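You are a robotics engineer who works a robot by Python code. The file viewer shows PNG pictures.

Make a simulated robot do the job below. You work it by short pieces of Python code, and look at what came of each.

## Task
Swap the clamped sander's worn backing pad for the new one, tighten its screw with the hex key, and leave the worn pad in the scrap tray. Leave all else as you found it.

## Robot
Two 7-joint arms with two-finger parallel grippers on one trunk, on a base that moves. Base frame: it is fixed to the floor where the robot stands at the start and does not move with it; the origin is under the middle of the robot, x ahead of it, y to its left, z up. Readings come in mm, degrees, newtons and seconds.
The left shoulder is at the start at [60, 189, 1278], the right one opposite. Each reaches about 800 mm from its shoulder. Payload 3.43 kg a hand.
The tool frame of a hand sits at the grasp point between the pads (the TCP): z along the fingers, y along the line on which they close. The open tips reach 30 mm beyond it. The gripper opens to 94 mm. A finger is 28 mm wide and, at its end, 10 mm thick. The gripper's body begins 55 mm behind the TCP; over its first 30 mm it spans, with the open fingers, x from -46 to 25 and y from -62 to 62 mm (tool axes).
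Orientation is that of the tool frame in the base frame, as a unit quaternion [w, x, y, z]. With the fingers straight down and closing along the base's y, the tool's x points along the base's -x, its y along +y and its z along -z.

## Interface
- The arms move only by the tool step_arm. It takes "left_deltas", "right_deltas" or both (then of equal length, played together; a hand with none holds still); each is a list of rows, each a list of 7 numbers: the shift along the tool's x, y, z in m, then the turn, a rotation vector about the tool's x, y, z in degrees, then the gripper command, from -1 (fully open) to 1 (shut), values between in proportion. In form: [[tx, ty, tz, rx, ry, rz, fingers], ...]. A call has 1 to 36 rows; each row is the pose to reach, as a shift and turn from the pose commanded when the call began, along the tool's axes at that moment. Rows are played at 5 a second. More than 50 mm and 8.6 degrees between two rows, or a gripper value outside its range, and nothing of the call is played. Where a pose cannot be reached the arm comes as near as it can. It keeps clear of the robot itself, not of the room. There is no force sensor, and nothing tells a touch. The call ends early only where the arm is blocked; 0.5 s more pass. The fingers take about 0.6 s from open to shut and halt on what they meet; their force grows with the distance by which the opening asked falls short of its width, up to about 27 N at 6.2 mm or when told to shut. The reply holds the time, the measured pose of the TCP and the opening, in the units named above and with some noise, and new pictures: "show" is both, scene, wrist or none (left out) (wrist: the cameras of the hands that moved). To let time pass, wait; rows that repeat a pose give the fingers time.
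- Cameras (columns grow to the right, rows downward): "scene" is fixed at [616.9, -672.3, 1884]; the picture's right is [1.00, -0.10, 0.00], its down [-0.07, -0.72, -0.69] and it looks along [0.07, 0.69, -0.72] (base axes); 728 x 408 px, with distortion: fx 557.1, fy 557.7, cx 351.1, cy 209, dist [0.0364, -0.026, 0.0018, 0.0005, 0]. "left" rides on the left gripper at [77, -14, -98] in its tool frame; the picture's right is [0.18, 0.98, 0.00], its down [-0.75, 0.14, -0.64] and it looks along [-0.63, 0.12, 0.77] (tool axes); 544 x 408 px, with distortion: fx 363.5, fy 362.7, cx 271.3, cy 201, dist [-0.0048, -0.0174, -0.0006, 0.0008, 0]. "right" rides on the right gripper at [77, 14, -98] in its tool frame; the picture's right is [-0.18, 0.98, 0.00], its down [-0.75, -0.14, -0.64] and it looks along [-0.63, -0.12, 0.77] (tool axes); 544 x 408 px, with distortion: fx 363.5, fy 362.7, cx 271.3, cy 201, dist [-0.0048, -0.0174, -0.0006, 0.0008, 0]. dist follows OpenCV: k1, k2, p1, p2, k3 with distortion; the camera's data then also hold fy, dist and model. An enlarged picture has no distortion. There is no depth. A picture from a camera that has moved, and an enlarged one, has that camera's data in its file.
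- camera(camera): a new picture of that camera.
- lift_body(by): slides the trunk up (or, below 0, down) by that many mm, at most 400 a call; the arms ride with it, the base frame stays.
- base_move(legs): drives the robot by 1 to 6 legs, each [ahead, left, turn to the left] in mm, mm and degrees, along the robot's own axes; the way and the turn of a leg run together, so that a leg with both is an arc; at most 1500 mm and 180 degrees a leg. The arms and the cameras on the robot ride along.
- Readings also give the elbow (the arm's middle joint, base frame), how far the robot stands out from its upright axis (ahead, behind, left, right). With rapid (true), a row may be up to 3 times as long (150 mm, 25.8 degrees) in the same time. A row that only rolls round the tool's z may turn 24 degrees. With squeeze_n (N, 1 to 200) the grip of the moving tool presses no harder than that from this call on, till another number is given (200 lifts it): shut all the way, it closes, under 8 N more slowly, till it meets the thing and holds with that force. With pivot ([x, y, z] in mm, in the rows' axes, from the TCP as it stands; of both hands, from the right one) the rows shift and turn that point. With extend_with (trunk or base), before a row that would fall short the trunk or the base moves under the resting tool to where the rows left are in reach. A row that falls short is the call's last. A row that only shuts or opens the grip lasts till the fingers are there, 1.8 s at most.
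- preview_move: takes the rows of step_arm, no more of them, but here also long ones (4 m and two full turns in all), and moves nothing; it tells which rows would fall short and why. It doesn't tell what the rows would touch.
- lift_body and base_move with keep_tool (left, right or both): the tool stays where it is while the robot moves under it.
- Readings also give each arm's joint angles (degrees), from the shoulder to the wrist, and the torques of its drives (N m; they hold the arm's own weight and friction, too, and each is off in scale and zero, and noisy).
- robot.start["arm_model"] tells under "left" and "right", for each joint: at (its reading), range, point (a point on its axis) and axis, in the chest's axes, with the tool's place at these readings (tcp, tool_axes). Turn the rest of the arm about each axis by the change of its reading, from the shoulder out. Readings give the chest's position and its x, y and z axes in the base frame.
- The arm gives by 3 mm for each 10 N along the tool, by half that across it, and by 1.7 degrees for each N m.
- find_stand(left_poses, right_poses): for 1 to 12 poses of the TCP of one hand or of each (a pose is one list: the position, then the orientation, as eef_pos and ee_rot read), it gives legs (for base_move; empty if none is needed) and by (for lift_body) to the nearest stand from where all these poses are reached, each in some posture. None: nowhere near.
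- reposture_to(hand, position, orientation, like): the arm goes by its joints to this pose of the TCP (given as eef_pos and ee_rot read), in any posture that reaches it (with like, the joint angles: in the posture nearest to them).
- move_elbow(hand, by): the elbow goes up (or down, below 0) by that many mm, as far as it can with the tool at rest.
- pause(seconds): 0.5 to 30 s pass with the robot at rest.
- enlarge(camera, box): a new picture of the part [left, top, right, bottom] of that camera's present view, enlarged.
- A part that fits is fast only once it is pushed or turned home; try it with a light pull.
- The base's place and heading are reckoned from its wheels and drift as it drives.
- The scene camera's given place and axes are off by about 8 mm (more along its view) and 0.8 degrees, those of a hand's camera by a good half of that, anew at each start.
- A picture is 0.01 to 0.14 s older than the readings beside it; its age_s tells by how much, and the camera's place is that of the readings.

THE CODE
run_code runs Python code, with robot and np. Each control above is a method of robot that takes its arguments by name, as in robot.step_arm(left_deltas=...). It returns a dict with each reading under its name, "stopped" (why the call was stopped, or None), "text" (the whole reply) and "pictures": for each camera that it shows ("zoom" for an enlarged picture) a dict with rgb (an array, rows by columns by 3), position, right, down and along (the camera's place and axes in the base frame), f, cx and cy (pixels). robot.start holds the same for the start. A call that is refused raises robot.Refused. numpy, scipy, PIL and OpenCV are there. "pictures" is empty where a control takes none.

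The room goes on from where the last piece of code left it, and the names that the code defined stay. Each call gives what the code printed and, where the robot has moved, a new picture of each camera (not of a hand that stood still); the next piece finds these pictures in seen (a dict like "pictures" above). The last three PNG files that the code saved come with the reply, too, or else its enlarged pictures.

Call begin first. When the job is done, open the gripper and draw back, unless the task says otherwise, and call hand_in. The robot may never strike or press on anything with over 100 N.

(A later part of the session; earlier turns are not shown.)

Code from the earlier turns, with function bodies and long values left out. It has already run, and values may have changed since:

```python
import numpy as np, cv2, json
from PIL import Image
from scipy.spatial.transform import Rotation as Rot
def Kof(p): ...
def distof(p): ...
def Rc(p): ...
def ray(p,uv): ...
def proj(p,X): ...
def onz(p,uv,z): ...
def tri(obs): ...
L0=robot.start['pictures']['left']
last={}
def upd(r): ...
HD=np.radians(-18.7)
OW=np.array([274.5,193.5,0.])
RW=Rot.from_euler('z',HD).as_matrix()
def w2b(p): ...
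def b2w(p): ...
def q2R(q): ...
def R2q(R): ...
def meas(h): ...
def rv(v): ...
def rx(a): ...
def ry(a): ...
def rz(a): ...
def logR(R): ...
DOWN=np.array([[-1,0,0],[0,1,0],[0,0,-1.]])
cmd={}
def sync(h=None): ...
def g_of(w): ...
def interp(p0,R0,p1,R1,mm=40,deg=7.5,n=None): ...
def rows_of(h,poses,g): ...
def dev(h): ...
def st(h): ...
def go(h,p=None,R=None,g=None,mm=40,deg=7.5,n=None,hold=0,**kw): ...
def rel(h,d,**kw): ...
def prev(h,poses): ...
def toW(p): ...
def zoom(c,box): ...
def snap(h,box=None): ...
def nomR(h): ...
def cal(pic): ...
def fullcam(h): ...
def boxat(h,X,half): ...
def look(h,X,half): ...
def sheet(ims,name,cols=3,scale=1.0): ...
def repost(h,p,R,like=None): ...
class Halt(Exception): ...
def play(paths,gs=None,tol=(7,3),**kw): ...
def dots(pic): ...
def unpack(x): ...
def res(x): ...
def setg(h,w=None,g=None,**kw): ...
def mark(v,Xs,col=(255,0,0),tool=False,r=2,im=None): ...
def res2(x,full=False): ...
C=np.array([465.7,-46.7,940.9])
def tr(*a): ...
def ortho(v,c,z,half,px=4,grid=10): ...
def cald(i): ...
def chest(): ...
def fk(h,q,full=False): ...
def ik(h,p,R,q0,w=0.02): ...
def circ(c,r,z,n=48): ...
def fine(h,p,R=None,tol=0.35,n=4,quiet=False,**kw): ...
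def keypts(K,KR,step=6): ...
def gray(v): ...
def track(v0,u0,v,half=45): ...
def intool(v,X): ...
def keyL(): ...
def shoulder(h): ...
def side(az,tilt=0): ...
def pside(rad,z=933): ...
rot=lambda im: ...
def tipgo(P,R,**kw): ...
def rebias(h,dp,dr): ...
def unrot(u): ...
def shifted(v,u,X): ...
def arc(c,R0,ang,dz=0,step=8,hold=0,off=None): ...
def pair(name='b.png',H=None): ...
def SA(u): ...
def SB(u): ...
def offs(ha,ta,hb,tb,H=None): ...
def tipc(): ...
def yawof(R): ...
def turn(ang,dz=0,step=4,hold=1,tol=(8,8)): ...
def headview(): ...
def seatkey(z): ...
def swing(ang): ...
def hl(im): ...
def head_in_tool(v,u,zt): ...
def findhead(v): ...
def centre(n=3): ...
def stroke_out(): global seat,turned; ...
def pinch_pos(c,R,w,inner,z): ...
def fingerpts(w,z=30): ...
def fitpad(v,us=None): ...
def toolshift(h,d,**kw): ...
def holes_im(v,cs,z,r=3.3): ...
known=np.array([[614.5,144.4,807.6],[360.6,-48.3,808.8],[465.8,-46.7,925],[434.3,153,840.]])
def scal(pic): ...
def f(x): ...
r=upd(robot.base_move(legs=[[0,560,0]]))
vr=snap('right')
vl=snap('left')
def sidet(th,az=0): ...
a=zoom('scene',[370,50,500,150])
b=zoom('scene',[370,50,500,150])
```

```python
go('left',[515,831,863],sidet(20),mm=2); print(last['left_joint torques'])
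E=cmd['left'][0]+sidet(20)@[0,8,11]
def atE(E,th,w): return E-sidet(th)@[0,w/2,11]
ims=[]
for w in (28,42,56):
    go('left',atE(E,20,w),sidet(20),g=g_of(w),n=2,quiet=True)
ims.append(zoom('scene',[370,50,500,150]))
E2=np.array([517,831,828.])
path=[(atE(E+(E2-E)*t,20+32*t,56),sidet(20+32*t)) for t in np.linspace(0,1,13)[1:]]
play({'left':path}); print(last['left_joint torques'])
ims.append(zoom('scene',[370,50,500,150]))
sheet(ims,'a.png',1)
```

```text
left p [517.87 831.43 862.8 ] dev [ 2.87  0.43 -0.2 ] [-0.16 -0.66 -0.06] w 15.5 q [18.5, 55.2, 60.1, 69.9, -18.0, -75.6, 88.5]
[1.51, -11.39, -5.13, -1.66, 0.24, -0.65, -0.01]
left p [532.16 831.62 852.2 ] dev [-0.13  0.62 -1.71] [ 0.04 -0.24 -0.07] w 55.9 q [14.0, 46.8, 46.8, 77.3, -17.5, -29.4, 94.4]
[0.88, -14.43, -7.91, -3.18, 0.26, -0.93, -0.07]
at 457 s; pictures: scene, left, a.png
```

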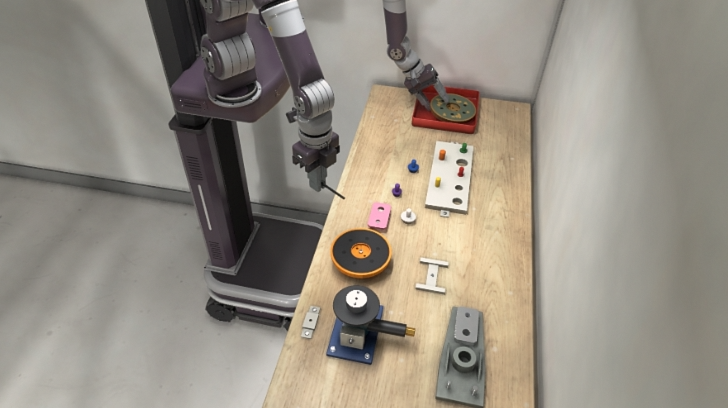

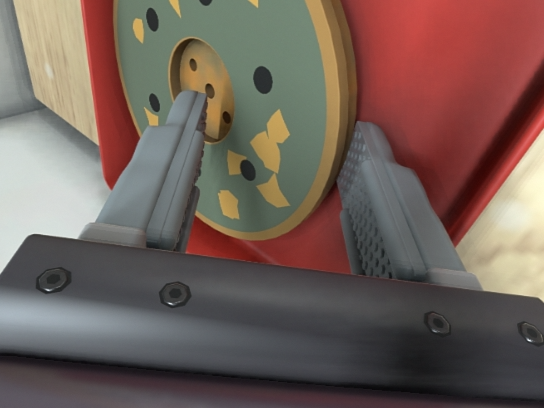

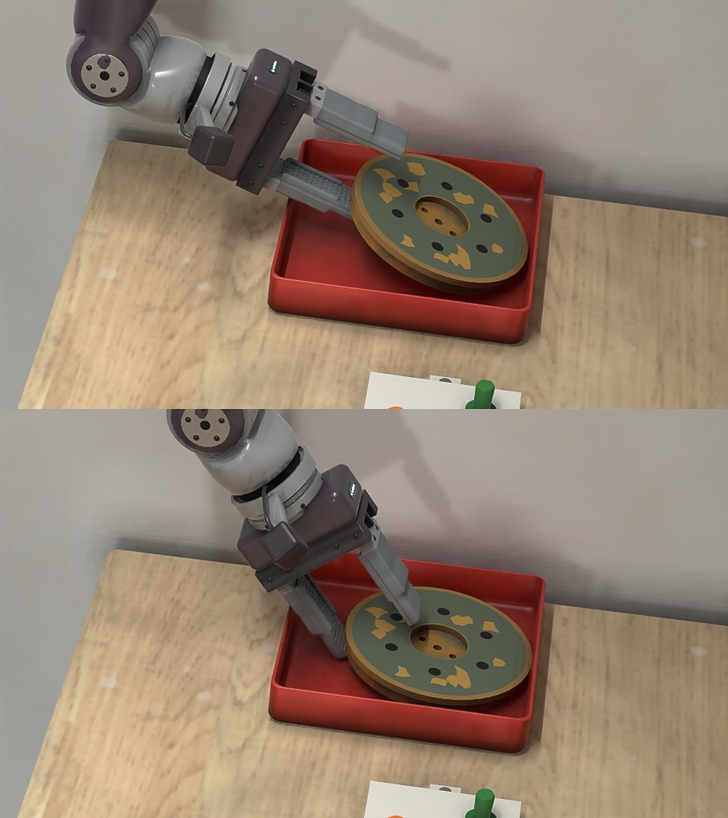

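```python
rel('left',[-6,0,1],mm=2); rel('left',[-8,0,10],mm=4); rel('left',[-15,0,25],mm=10); rel('left',[0,0,70],mm=25)
a=zoom('scene',[370,50,500,150]); Image.fromarray(a['rgb']).save('a.png')
```

```text
left p [528.17 832.8  854.1 ] dev [ 1.88  1.8  -0.81] [ 0.01 -0.22  0.02] w 55.9 q [14.4, 45.8, 47.6, 78.3, -17.3, -30.4, 93.9]
left p [519.36 831.09 864.  ] dev [ 1.07  0.09 -0.91] [ 0.1  -0.28  0.05] w 55.9 q [14.7, 43.0, 48.6, 81.1, -17.3, -31.2, 93.5]
left p [504.37 830.45 889.5 ] dev [ 1.08 -0.55 -0.41] [ 0.1  -0.28  0.05] w 55.9 q [15.3, 36.5, 49.8, 87.0, -17.7, -31.9, 93.2]
left p [504.65 832.13 958.2 ] dev [ 1.36  1.13 -1.71] [ 0.08 -0.13  0.04] w 55.9 q [15.4, 24.5, 46.1, 96.4, -21.7, -25.9, 97.7]
at 462 s; pictures: scene, left, a.png
```

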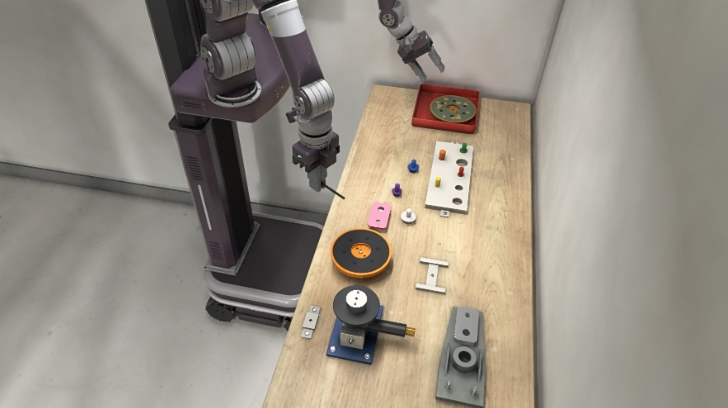

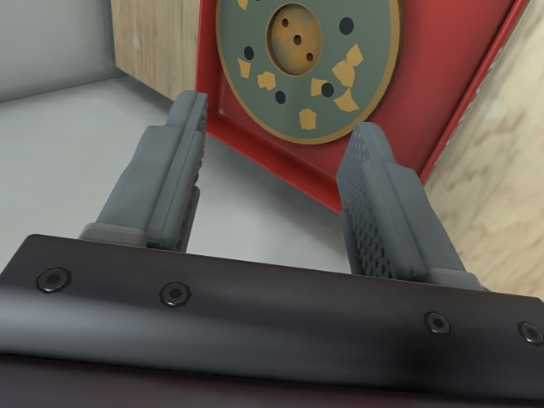

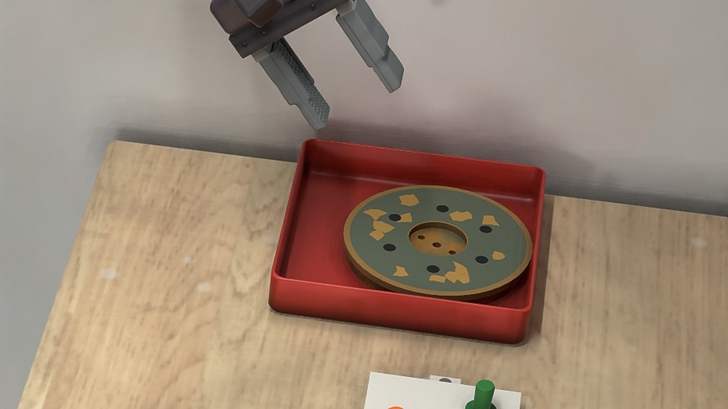

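```python
go('left',[450,749,1020],side(0),g=g_of(36))
cp=chest()[0]; print(cp)
for bx in(-100,-130,-160):
  for cz in (1210,1120):
    sft=np.array([cp[0]-bx,cp[1]-0,cp[2]-cz])
    out=[]
    for p,R in [([305,153,832],side(0)),([352,153,832],side(0)),([352,153,980],side(0)),([412,16,933],side(-49.5))]:
        q,e=ik('left',np.array(p)+sft,R,[0,55,65,70,-10,-105,90]); out.append((q.round(0).tolist(),round(e,1)))
    print(bx,cz,out)
```

```text
left p [ 450.45  749.91 1020.2 ] dev [0.45 0.91 0.2 ] [-0.21 -0.15  0.06] w 35.4 q [1.0, 24.2, 77.6, 92.8, -0.7, -104.6, 89.9]
[   6.17  558.78 1212.1 ]
-100 1210 [([-14.0, 78.0, 67.0, 58.0, 15.0, -112.0, 96.0], 0.0), ([-11.0, 78.0, 62.0, 57.0, 11.0, -106.0, 93.0], 0.0), ([-10.0, 39.0, 70.0, 88.0, 11.0, -107.0, 93.0], 0.0), ([-3.0, 58.0, 55.0, 63.0, -47.0, -87.0, 93.0], 0.0)]
-100 1120 [([-14.0, 52.0, 77.0, 76.0, 16.0, -114.0, 97.0], 0.0), ([-11.0, 53.0, 70.0, 75.0, 11.0, -108.0, 93.0], 0.0), ([-10.0, 21.0, 63.0, 109.0, 11.0, -103.0, 92.0], 0.0), ([-3.0, 38.0, 57.0, 78.0, -47.0, -85.0, 95.0], 0.0)]
-130 1210 [([-12.0, 77.0, 64.0, 57.0, 12.0, -108.0, 94.0], 0.0), ([-9.0, 78.0, 58.0, 55.0, 9.0, -101.0, 92.0], 0.0), ([-9.0, 40.0, 67.0, 85.0, 9.0, -102.0, 92.0], 0.0), ([-3.0, 61.0, 50.0, 59.0, -47.0, -84.0, 97.0], 0.0)]
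-130 1120 [([-12.0, 53.0, 72.0, 76.0, 13.0, -110.0, 94.0], 0.0), ([-9.0, 54.0, 66.0, 73.0, 10.0, -103.0, 92.0], 0.0), ([-9.0, 22.0, 61.0, 104.0, 9.0, -97.0, 91.0], 0.0), ([-3.0, 42.0, 53.0, 73.0, -47.0, -82.0, 99.0], 0.0)]
-160 1210 [([-10.0, 78.0, 60.0, 56.0, 10.0, -104.0, 93.0], 0.0), ([-8.0, 80.0, 54.0, 53.0, 8.0, -97.0, 91.0], 0.0), ([-8.0, 42.0, 64.0, 81.0, 8.0, -97.0, 91.0], 0.0), ([-2.0, 66.0, 45.0, 55.0, -48.0, -80.0, 100.0], 0.0)]
-160 1120 [([-10.0, 54.0, 68.0, 74.0, 10.0, -106.0, 93.0], 0.0), ([-8.0, 55.0, 63.0, 70.0, 8.0, -98.0, 91.0], 0.0), ([-8.0, 23.0, 59.0, 99.0, 8.0, -92.0, 90.0], 0.0), ([-2.0, 46.0, 49.0, 68.0, -48.0, -79.0, 102.0], 0.0)]
at 464 s; pictures: scene, left
```

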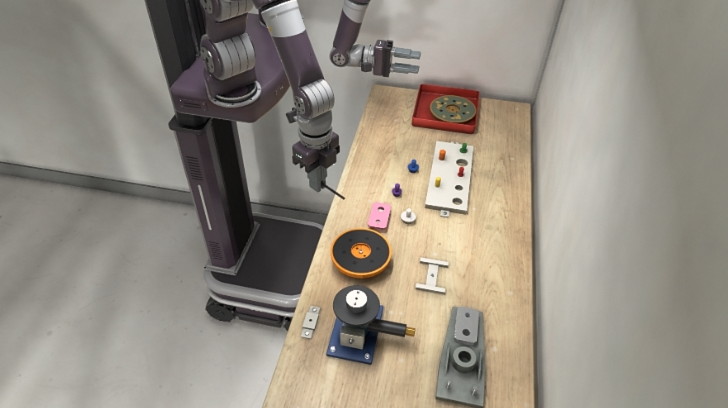

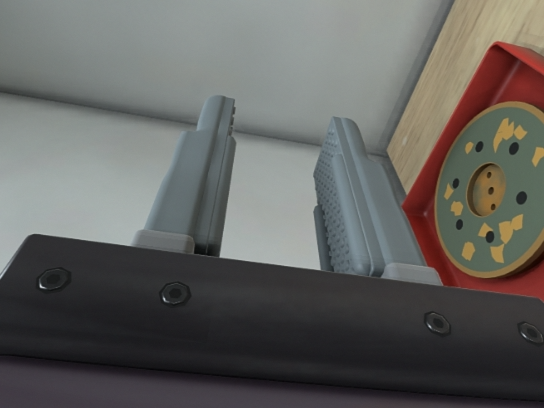

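```python
r=upd(robot.base_move(legs=[[-100,-560,0]])); print(last['robot x, y, heading'],chest()[0]); sync()
go('left',[350,260,1020],side(0))
go('right',[380,-150,1040],rz(0)@DOWN)
go('right',[400,-95,1010],rz(0)@DOWN)
SP=np.array([465.8,-46.7,925.2])
s1=look('right',SP,40); f1=snap('right')
go('right',[390,-120,1010],rz(70)@DOWN)
s2_=look('right',SP,40); f2=snap('right'); h2=look('right',known[1],40)
sheet([mark(s1,[SP]),mark(s2_,[SP]),mark(f1,known),mark(h2,known)],'a.png',2)
```

```text
[184.9, 216.5, -18.5] [ -92.8    -9.98 1210.9 ]
left p [ 350.19  260.74 1018.7 ] dev [ 0.19  0.74 -1.3 ] [ 0.    0.   -0.19] w 35.4 q [24.5, 25.2, 75.8, 90.7, -25.2, -100.7, 85.1]
right p [ 380.07 -148.17 1041.8 ] dev [0.07 1.83 1.8 ] [ 0.02 -0.11  0.17] w 4.4 q [-6.7, 28.2, 19.4, 93.0, -0.1, 39.2, 6.6]
right p [ 399.01  -93.09 1009.8 ] dev [-0.99  1.91 -0.2 ] [ 0.02 -0.11  0.17] w 4.4 q [-13.5, 36.4, 18.6, 85.4, -0.1, 39.4, 13.5]
right p [ 390.43 -118.27 1008.8 ] dev [ 0.43  1.73 -1.2 ] [-0.16  0.   -0.12] w 4.4 q [-10.6, 33.6, 20.5, 88.4, -0.4, 37.3, -58.9]
at 477 s; pictures: scene, right, left, a.png
```

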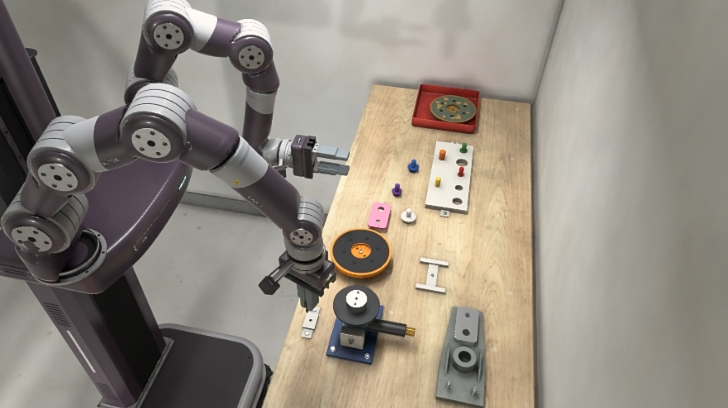

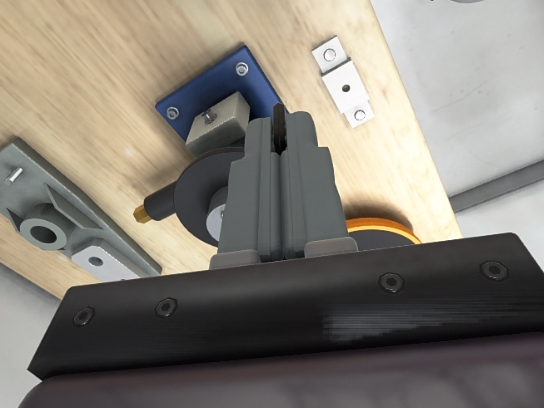

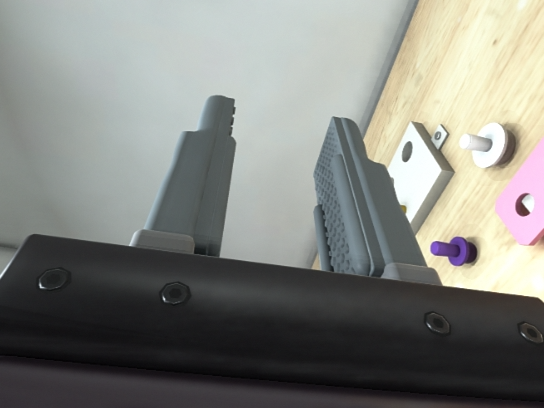

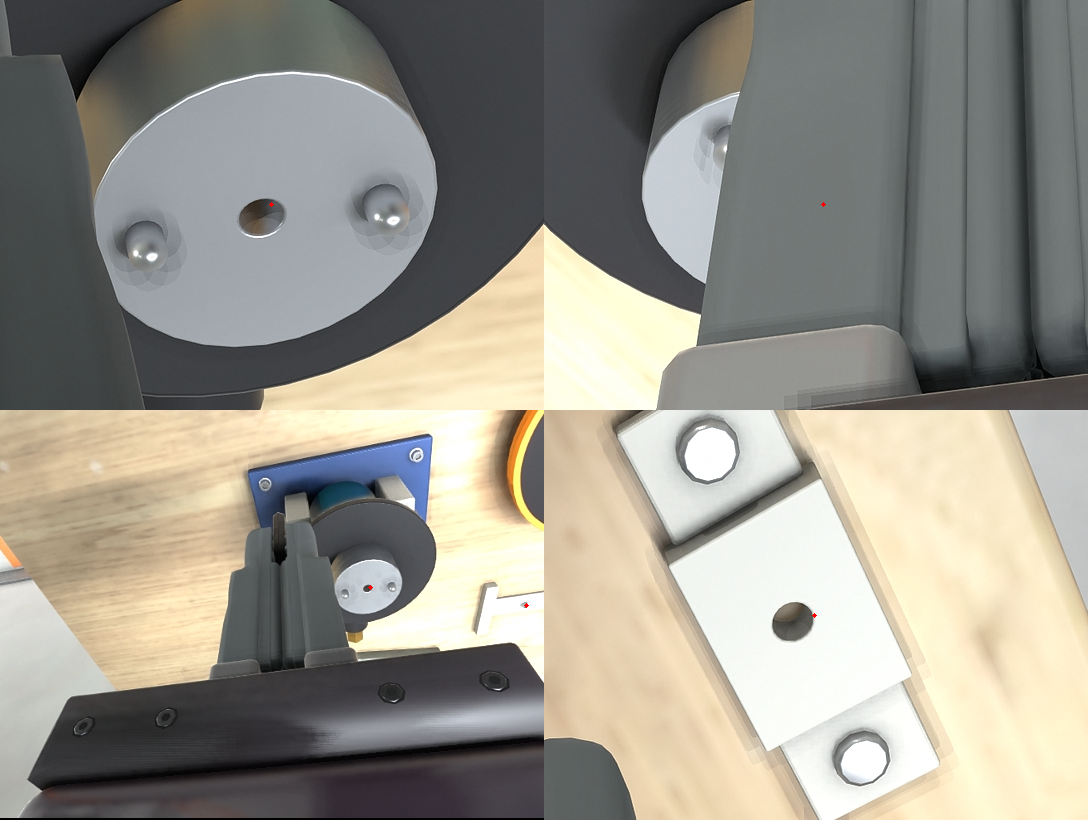

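```python
d1=onz(cal(s1),(262,217),925.2)-SP; d2=onz(cal(h2),(792.5-544,621.5-410),known[1][2])-known[1]; print(d1,d2)
def reframe(d,dyaw=0,about=None):
    "things appear shifted by d in the present work frame: move the frame with them"
    global OW,RW,HD
    B={h:(w2b(cmd[h][0]),RW@cmd[h][1]) for h in cmd}
    about=SP if about is None else about
    target=w2b(about+np.r_[d[:2],0]); HD+=np.radians(dyaw); RW=Rot.from_euler('z',HD).as_matrix(); OW=target-RW@about
    for h in cmd: cmd[h]=(b2w(B[h][0]),RW.T@B[h][1])
reframe((d1+d2)/2)
go('right',[415,-75,1040],rz(0)@DOWN); go('right',[425,-85,1010],rz(-10)@DOWN)
s3=look('right',SP,44)
Image.fromarray(ortho(s3,SP,925.2,26,14,grid=5)).save('a.png')
Image.fromarray(ortho(s3,SP,929.7,26,14,grid=5)).save('b.png')
```

```text
[ 1.86 -1.17  0.  ] [ 3.6  -0.79  0.  ]
right p [ 414.06  -72.58 1039.  ] dev [-0.94  2.42 -1.  ] [-0.21 -0.15  0.06] w 4.4 q [-15.1, 37.4, 15.9, 79.8, -0.2, 46.7, 15.2]
right p [ 424.86  -83.59 1010.5 ] dev [-0.14  1.41  0.5 ] [-0.21 -0.25 -0.01] w 4.4 q [-13.7, 41.5, 16.7, 77.5, -0.2, 44.1, 24.0]
at 481 s; pictures: scene, right, a.png, b.png
```

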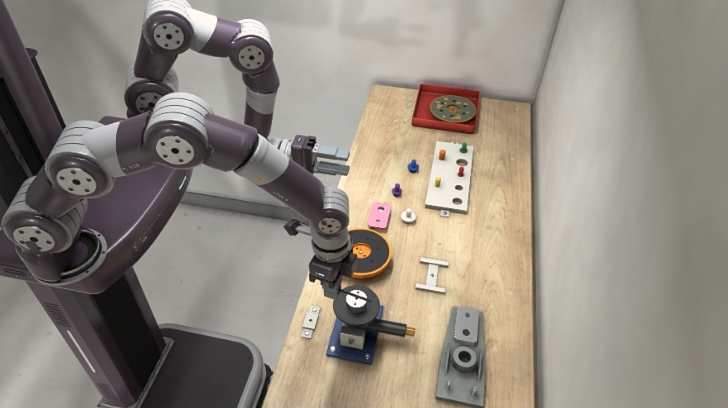

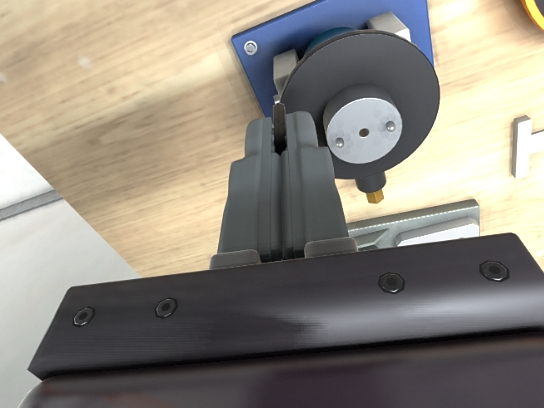

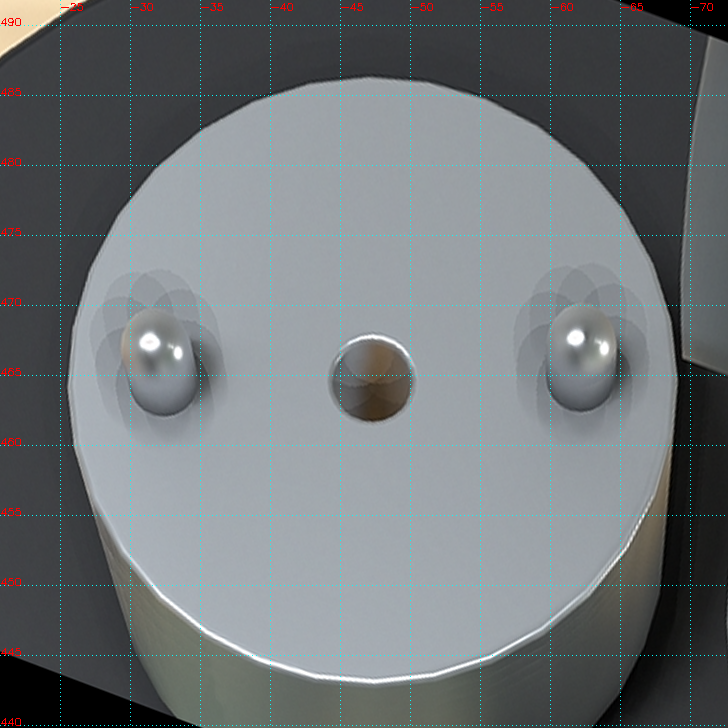

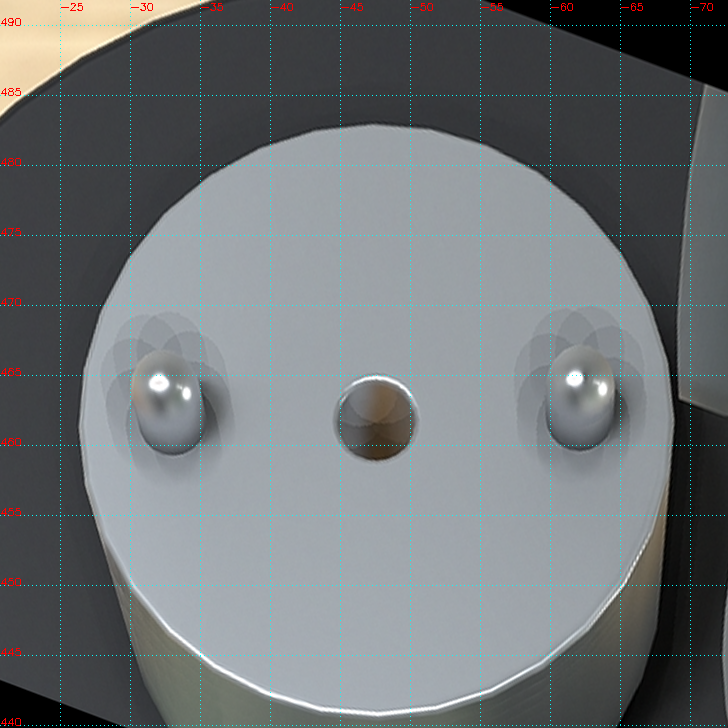

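```python
L0w=toW(L0)
for z in (780,750,720):
    print(z,[onz(L0w,u,z)[:2] for u in [(150,66),(185,74),(222,100)]])
go('right',[380,-150,1050],DOWN)
go('left',[290,153,960],side(0),g=g_of(26))
go('left',[290,153,880],side(0),mm=25)
a=snap('left'); b=zoom('scene',[250,190,410,310])
Image.fromarray(b['rgb']).save('b.png')
```

```text
780 [array([294.57, -51.49]), array([282.56,  -8.91]), array([291.68,  47.39])]
750 [array([308.69, -55.01]), array([295.91,  -9.67]), array([305.63,  50.28])]
720 [array([322.82, -58.53]), array([309.26, -10.44]), array([319.57,  53.16])]
right p [ 378.8  -148.38 1049.7 ] dev [-1.2   1.62 -0.3 ] [-0.21 -0.15  0.17] w 4.4 q [-6.5, 27.2, 20.2, 91.5, -0.3, 41.0, 6.5]
left p [289.47 152.04 960.3 ] dev [-0.53 -0.96  0.3 ] [ 0.05  0.07 -0.01] w 25.8 q [-13.3, 37.4, 87.0, 80.9, 14.5, -114.7, 96.2]
left p [289.62 153.14 881.4 ] dev [-0.38  0.14  1.4 ] [-0.08  0.16 -0.01] w 25.8 q [-13.6, 60.2, 83.6, 60.2, 14.7, -113.3, 96.0]
at 486 s; pictures: scene, right, left, b.png
```

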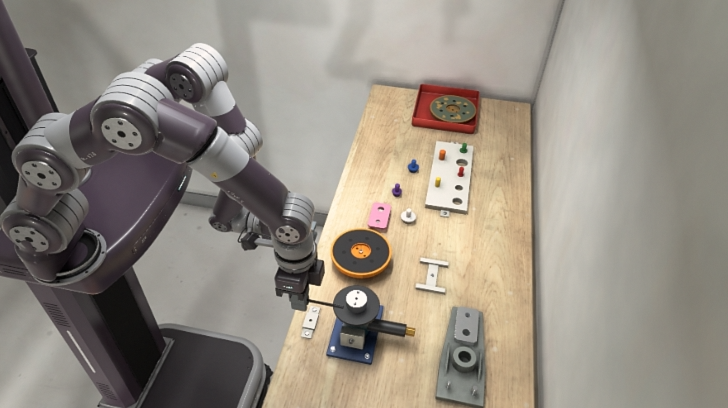

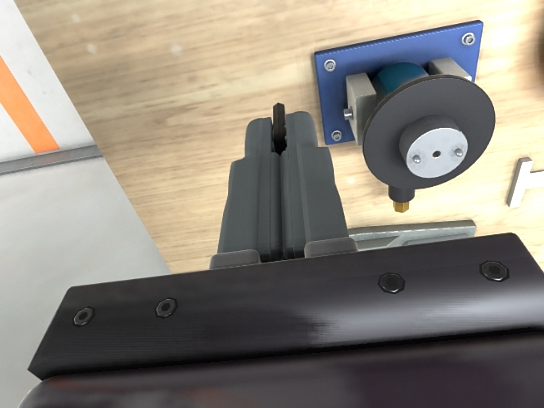

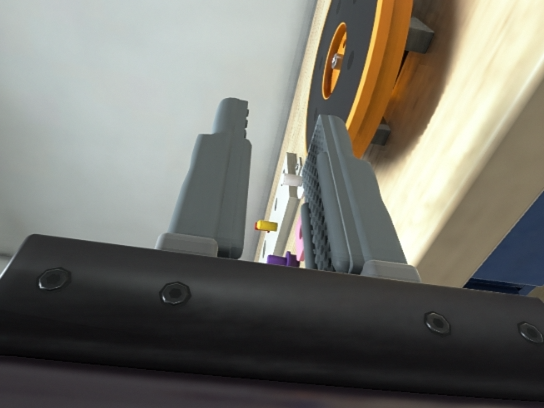

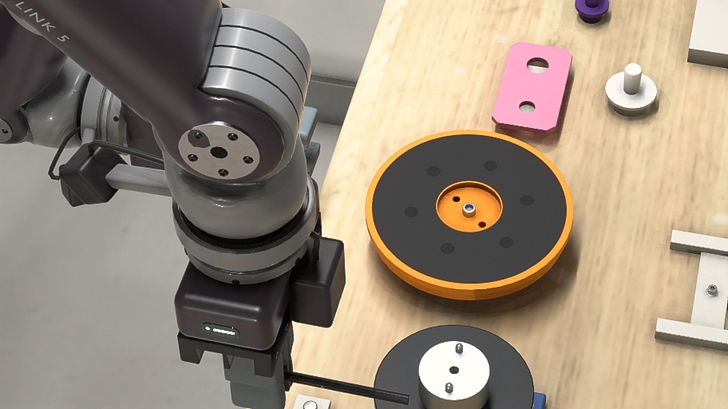

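```python
NP=np.array([434.4,153.0,840.2])
go('left',[303,153,860],side(0),mm=15); go('left',[305,153,833.5],side(0),mm=8)
go('left',[322,153,833.5],side(0),mm=8)
b=look('left',NP+[-40,0,-8],100)
sheet([rot(mark(b,np.r_[circ(NP,75,840.2),circ(NP,72,824.6),[NP]],r=1))],'a.png',1,1.6)
```

```text
left p [303.6  152.39 859.5 ] dev [ 0.6  -0.61 -0.5 ] [ 0.    0.   -0.06] w 25.8 q [-12.4, 64.3, 84.4, 51.0, 13.1, -109.4, 94.5]
left p [305.78 151.86 832.  ] dev [ 0.78 -1.14 -1.5 ] [ 0.    0.   -0.06] w 25.8 q [-12.0, 72.9, 80.5, 45.1, 12.5, -108.2, 94.0]
left p [322.51 153.29 832.3 ] dev [ 0.51  0.29 -1.2 ] [-0.08  0.16 -0.01] w 25.8 q [-10.7, 72.5, 78.8, 44.8, 11.0, -105.9, 93.1]
at 489 s; pictures: scene, left, a.png
```

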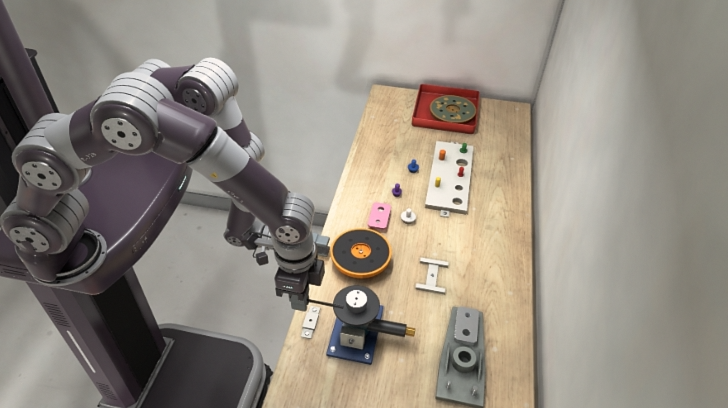

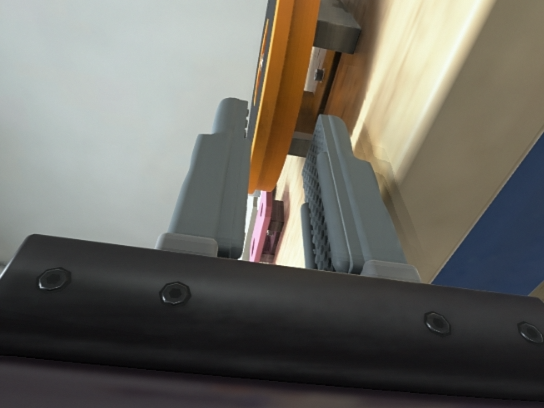

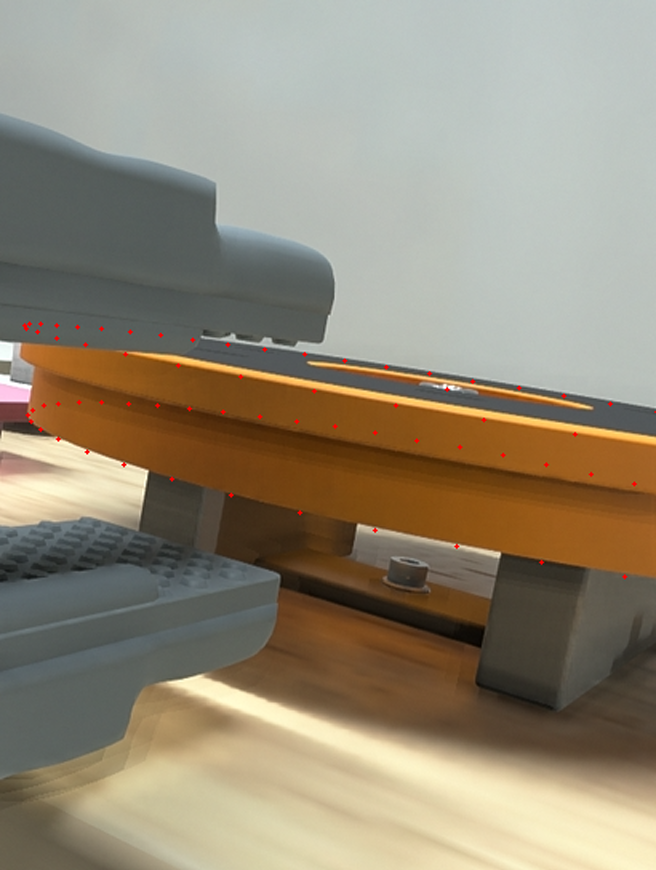

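```python
go('left',[351,153,833.3],side(0),mm=6); print(last['left_joint torques'])
setg('left',19.5); setg('left',g=1); print(last['left_joint torques'])
gp=snap('left'); PADT=intool(gp,NP); print('pad top centre in tool',PADT)
b=look('left',NP+[-20,0,-8],100)
rel('left',[0,0,8],mm=2); rel('left',[0,0,22],mm=6); print(last['left_joint torques'])
c=look('left',NP+[-20,0,22],100)
sheet([rot(b['rgb']),rot(c['rgb'])],'a.png',2,1.3)
```

```text
left p [350.56 152.44 832.6 ] dev [-0.44 -0.56 -0.7 ] [ 0.    0.   -0.06] w 25.8 q [-8.9, 72.8, 75.5, 43.5, 8.9, -101.7, 91.9]
[1.09, -10.54, -2.27, -1.15, 0.14, -1.09, -0.02]
left p [351.79 153.18 833.2 ] dev [ 0.79  0.18 -0.1 ] [-0.08  0.16 -0.01] w 19.7 q [-8.9, 72.3, 75.7, 43.8, 9.0, -101.7, 91.9]
left p [351.76 152.96 832.7 ] dev [ 0.76 -0.04 -0.6 ] [ 0.09  0.13 -0.06] w 15.6 q [-9.0, 72.6, 75.6, 43.7, 9.1, -101.7, 91.9]
[0.88, -8.8, -2.19, -1.41, 0.08, -0.76, 0.01]
pad top centre in tool [-0.14 -7.69 82.62]
left p [351.98 153.24 840.7 ] dev [ 0.98  0.24 -0.6 ] [-0.04  0.23 -0.19] w 15.6 q [-9.1, 70.0, 76.8, 45.4, 9.2, -101.8, 92.0]
left p [350.97 152.48 860.8 ] dev [-0.03 -0.52 -2.5 ] [ 0.03  0.18 -0.12] w 15.6 q [-9.0, 63.8, 80.8, 47.3, 9.1, -101.7, 91.8]
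[0.76, -10.88, -3.23, -1.59, 0.23, -1.57, 0.02]
at 496 s; pictures: scene, left, a.png
```

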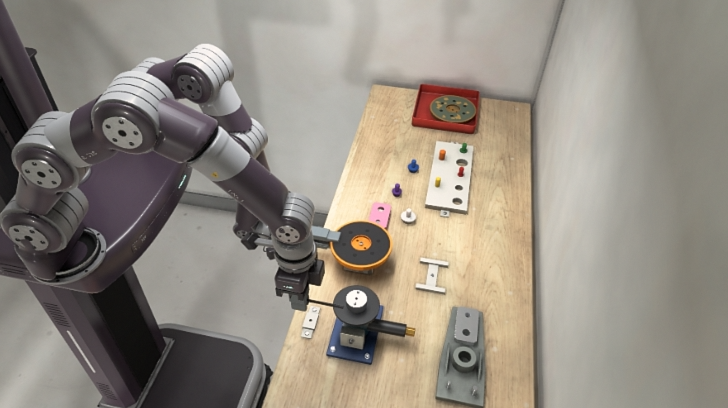

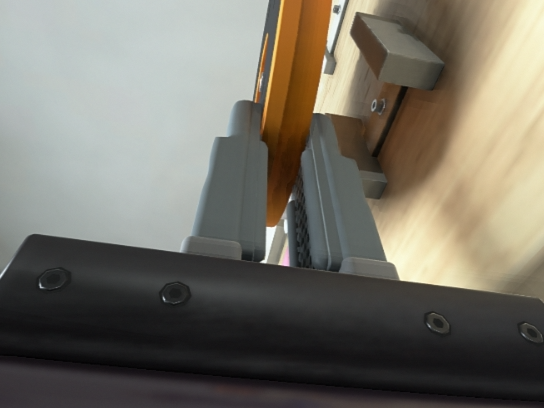

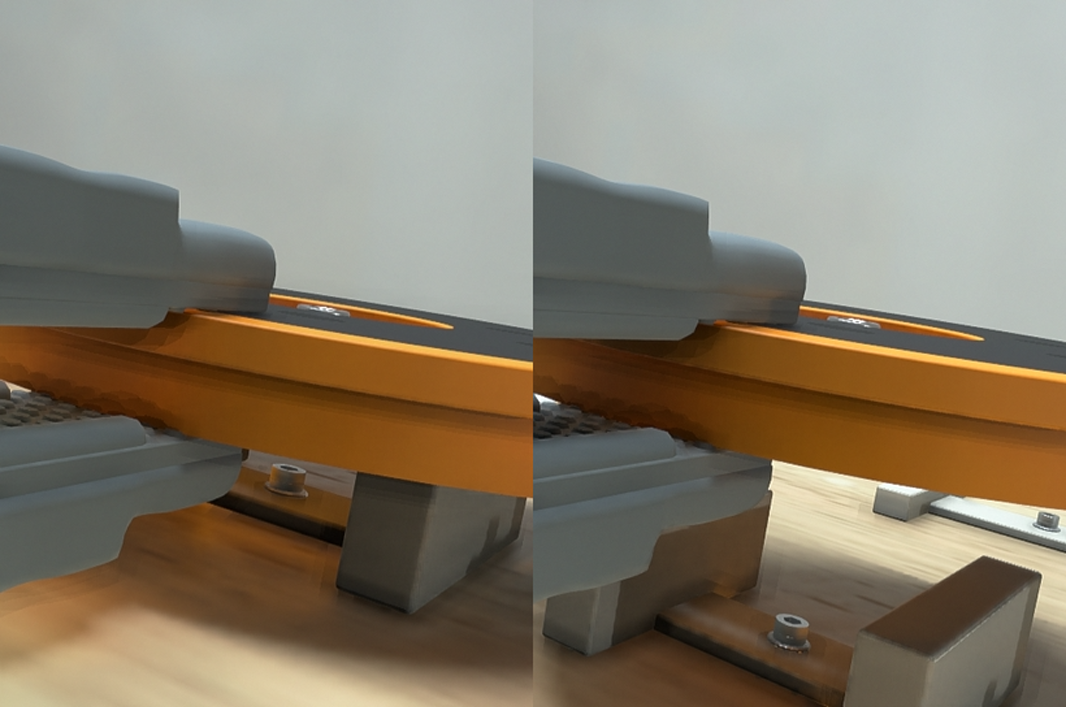

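```python
go('left',[351,153,975],side(0),mm=20)
PADT=np.array([0,-7.8,83.0])
def padgo(Pt,az,**kw): return go('left',np.array(Pt,float)-side(az)@PADT,side(az),**kw)
go('right',[380,-180,1060],DOWN)
padgo([455,50,982],-25,mm=20,deg=4)
padgo([465.3,-47,975],-49.8,mm=20,deg=4)
padgo([465.3,-47,953],-49.8,mm=8)
go('right',[425,-85,1030],rz(-10)@DOWN,mm=25)
PT=np.array([465.3,-47,947])
t1=look('right',PT,50); t2=look('left',SP+[0,0,5],50)
Image.fromarray(ortho(t1,SP,947,26,14,grid=5)).save('a.png')
sheet([t1['rgb'],rot(t2['rgb'])],'b.png',2,1.3)
```

```text
left p [349.64 152.35 974.9 ] dev [-1.36 -0.65 -0.1 ] [ 0.03  0.18 -0.12] w 15.6 q [-9.1, 31.2, 85.6, 75.8, 9.1, -102.3, 91.9]
right p [ 379.51 -178.55 1058.4 ] dev [-0.49  1.45 -1.6 ] [0.   0.   0.17] w 4.4 q [-2.4, 25.9, 20.5, 91.4, -0.2, 42.2, 2.5]
left p [380.79  84.97 974.3 ] dev [ 1.01 -0.1   0.1 ] [-0.05  0.06  0.09] w 15.6 q [-2.7, 34.9, 80.1, 70.4, -22.4, -95.1, 88.0]
left p [412.26  15.71 966.4 ] dev [ 0.53 -0.69 -0.8 ] [0.16 0.37 0.09] w 15.6 q [-1.7, 45.0, 68.4, 58.9, -48.3, -84.7, 95.9]
left p [412.16  15.67 945.5 ] dev [ 0.43 -0.72  0.3 ] [0.13 0.26 0.18] w 15.6 q [-1.8, 50.4, 67.1, 55.3, -48.1, -85.1, 95.3]
right p [ 425.17  -82.96 1028.7 ] dev [ 0.17  2.04 -1.3 ] [-0.34 -0.03  0.21] w 4.4 q [-13.9, 39.5, 16.9, 77.0, -0.4, 46.6, 24.0]
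at 506 s; pictures: scene, right, left, a.png, b.png
```

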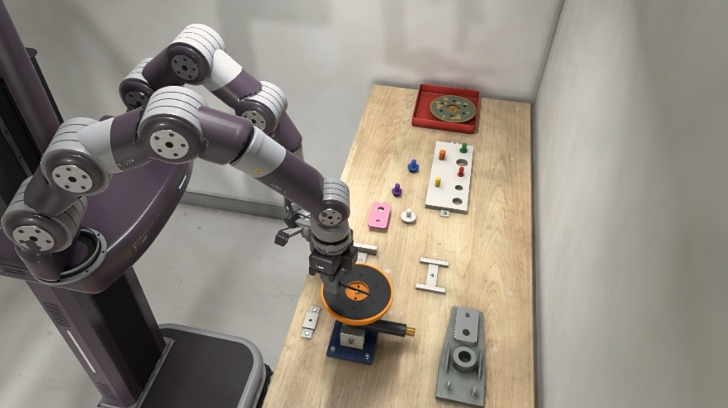

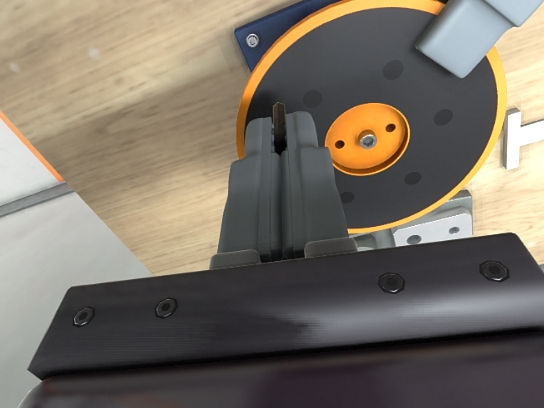

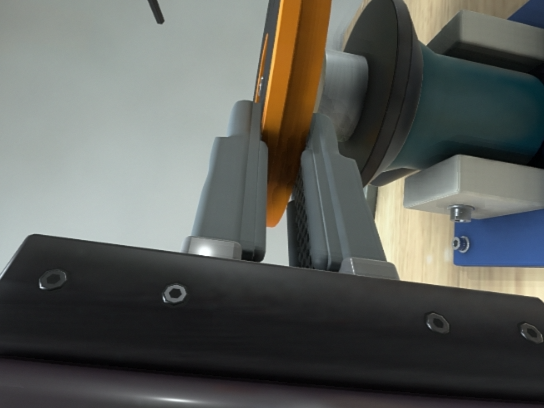

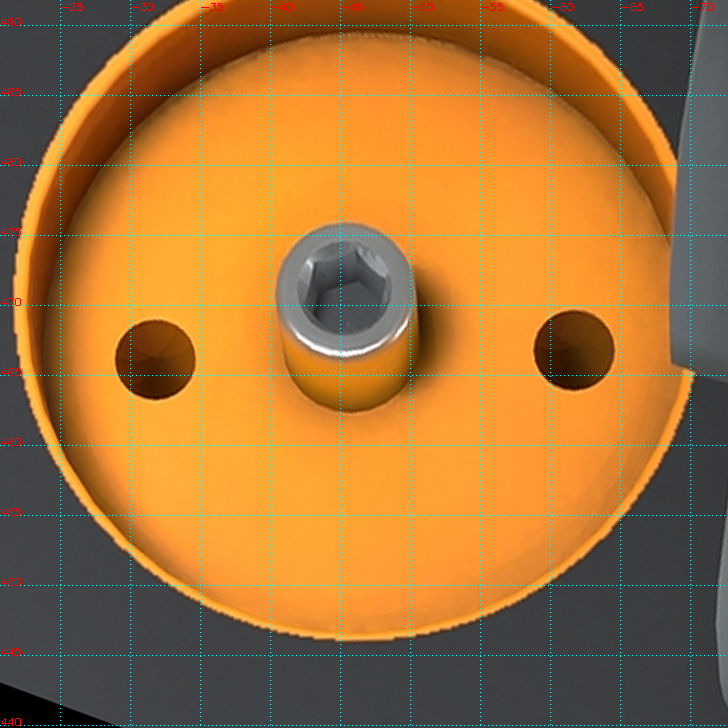

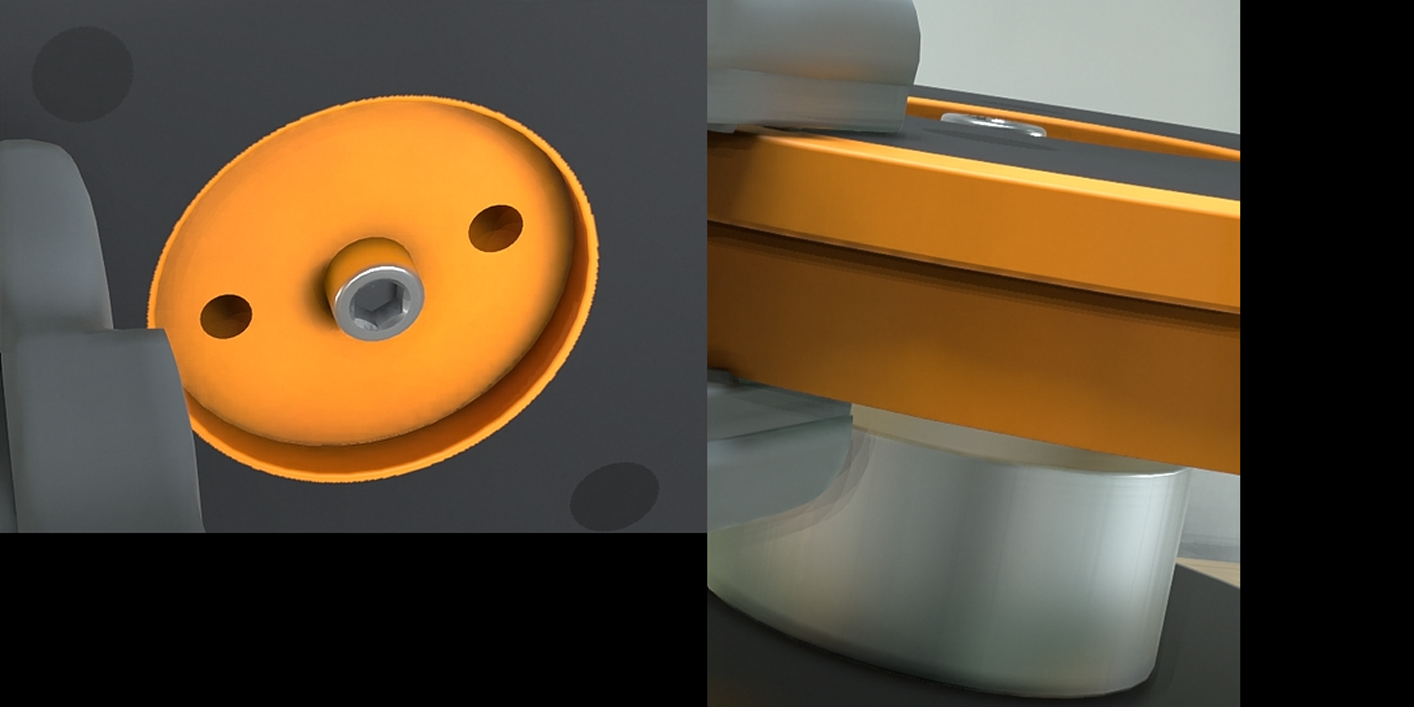

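```python
PX=np.array([464.4,-47.4]); AZ=-50.4
print(last['left_joint torques'])
ims=[]
for z in (949.5,946,943,941):
    padgo(np.r_[PX,z],AZ,mm=1.5); print(last['left_joint torques']); ims.append(rot(look('left',SP+[0,0,5],50)['rgb']))
    if dev('left')[0][2]>3: break
t1=look('right',SP+[0,0,10],50)
sheet(ims,'a.png',4,0.9); Image.fromarray(ortho(t1,SP,934.9,26,14,grid=5)).save('b.png')
```

```text
[1.02, -13.34, -6.97, -3.14, 0.28, -1.52, -0.02]
left p [412.1   15.23 942.2 ] dev [ 0.61 -1.32  0.5 ] [-0.14 -0.08  0.29] w 15.6 q [-1.6, 51.6, 66.8, 54.5, -48.8, -85.4, 95.3]
[1.44, -13.33, -7.06, -3.03, 0.23, -1.45, 0.02]
left p [411.87  17.16 937.4 ] dev [ 0.38  0.61 -0.8 ] [-0.    0.    0.29] w 15.6 q [-1.5, 52.8, 66.4, 53.7, -48.9, -85.4, 95.2]
[1.03, -13.28, -7.15, -3.49, 0.29, -1.58, -0.07]
left p [412.31  17.41 935.1 ] dev [ 0.82  0.86 -0.1 ] [-0.14 -0.08  0.29] w 15.6 q [-1.5, 53.4, 66.2, 53.3, -48.9, -85.5, 95.2]
[0.71, -13.35, -6.73, -3.26, 0.38, -1.5, -0.04]
left p [411.59  16.43 933.1 ] dev [ 0.09 -0.12 -0.1 ] [-0.14 -0.08  0.29] w 15.6 q [-1.5, 54.1, 66.0, 52.8, -48.9, -85.6, 95.2]
[1.12, -12.95, -6.76, -3.14, 0.31, -1.35, -0.05]
at 512 s; pictures: scene, left, a.png, b.png
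```

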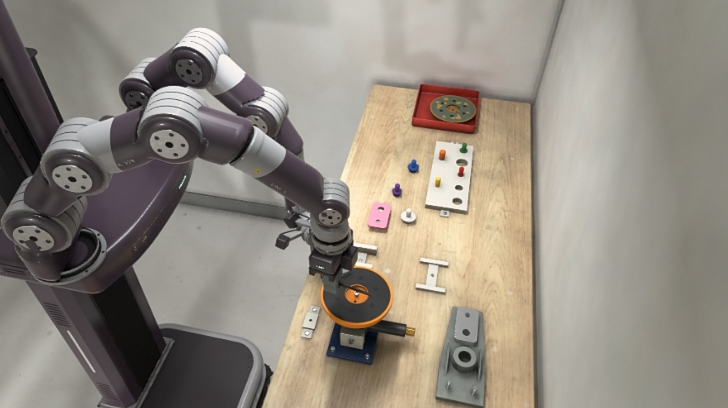

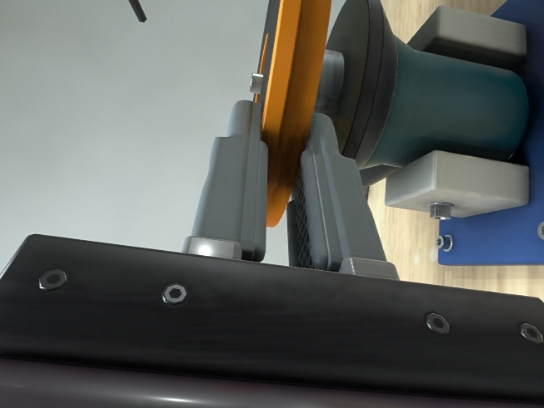

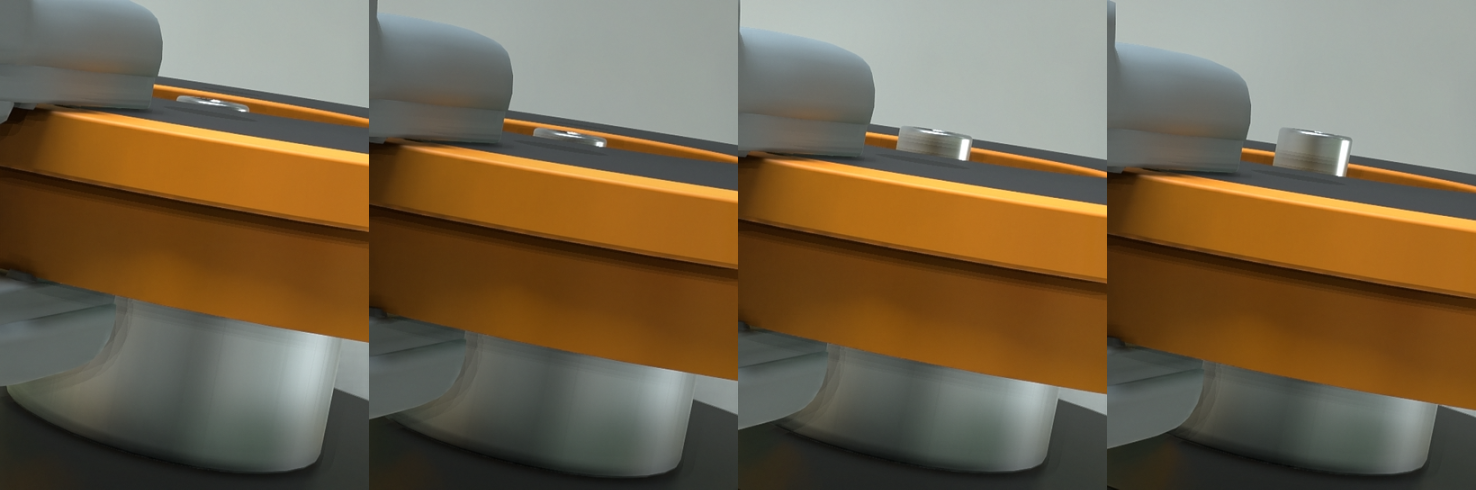

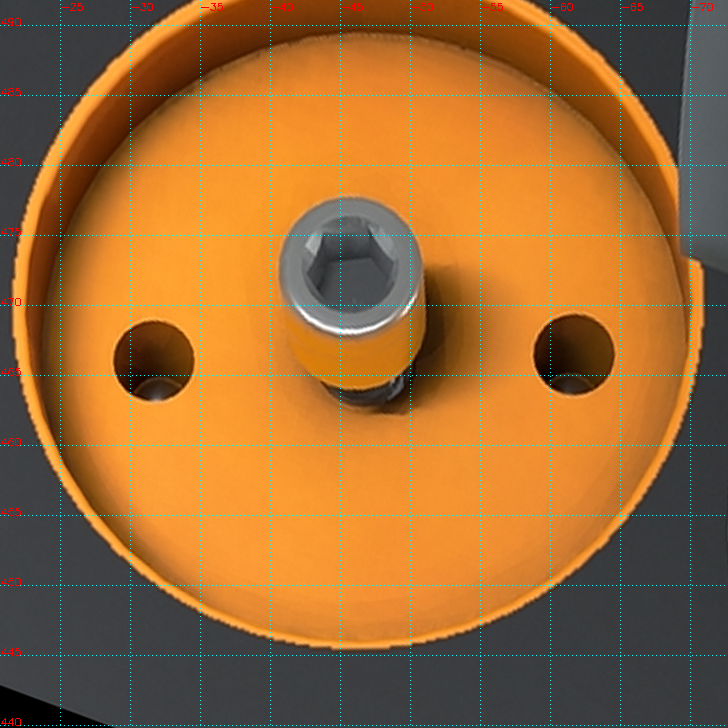

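```python
padgo(np.r_[PX,940],AZ,mm=1); print(last['left_joint torques'])
i1=look('left',SP+[0,0,15],40)
setg('left',24); setg('left',34)
i2=look('left',SP+[0,0,15],40); i3=look('left',SP+[0,0,5],110)
t1=look('right',SP+[0,0,10],50)
sheet([rot(i1['rgb']),rot(i2['rgb']),rot(mark(i3,np.r_[circ(C,75,940.9),circ(C,72,925.3)],r=1))],'a.png',3,1.1); Image.fromarray(ortho(t1,SP,934.9,26,14,grid=5)).save('b.png')
```

```text
left p [411.59  16.43 932.8 ] dev [ 0.09 -0.12  0.6 ] [-0.16 -0.37  0.21] w 15.6 q [-1.5, 54.5, 65.9, 52.5, -48.9, -85.8, 95.2]
[0.82, -12.19, -6.19, -2.68, 0.39, -0.86, 0.01]
left p [412.5   16.85 932.1 ] dev [ 1.01  0.29 -0.1 ] [ 0.06  0.22 -0.22] w 23.7 q [-1.2, 54.3, 65.7, 52.7, -49.7, -85.1, 95.7]
left p [413.17  17.07 932.6 ] dev [1.67 0.52 0.4 ] [ 0.11 -0.03 -0.12] w 33.5 q [-1.4, 54.2, 65.9, 52.8, -49.2, -85.3, 95.3]
at 515 s; pictures: scene, left, a.png, b.png
```

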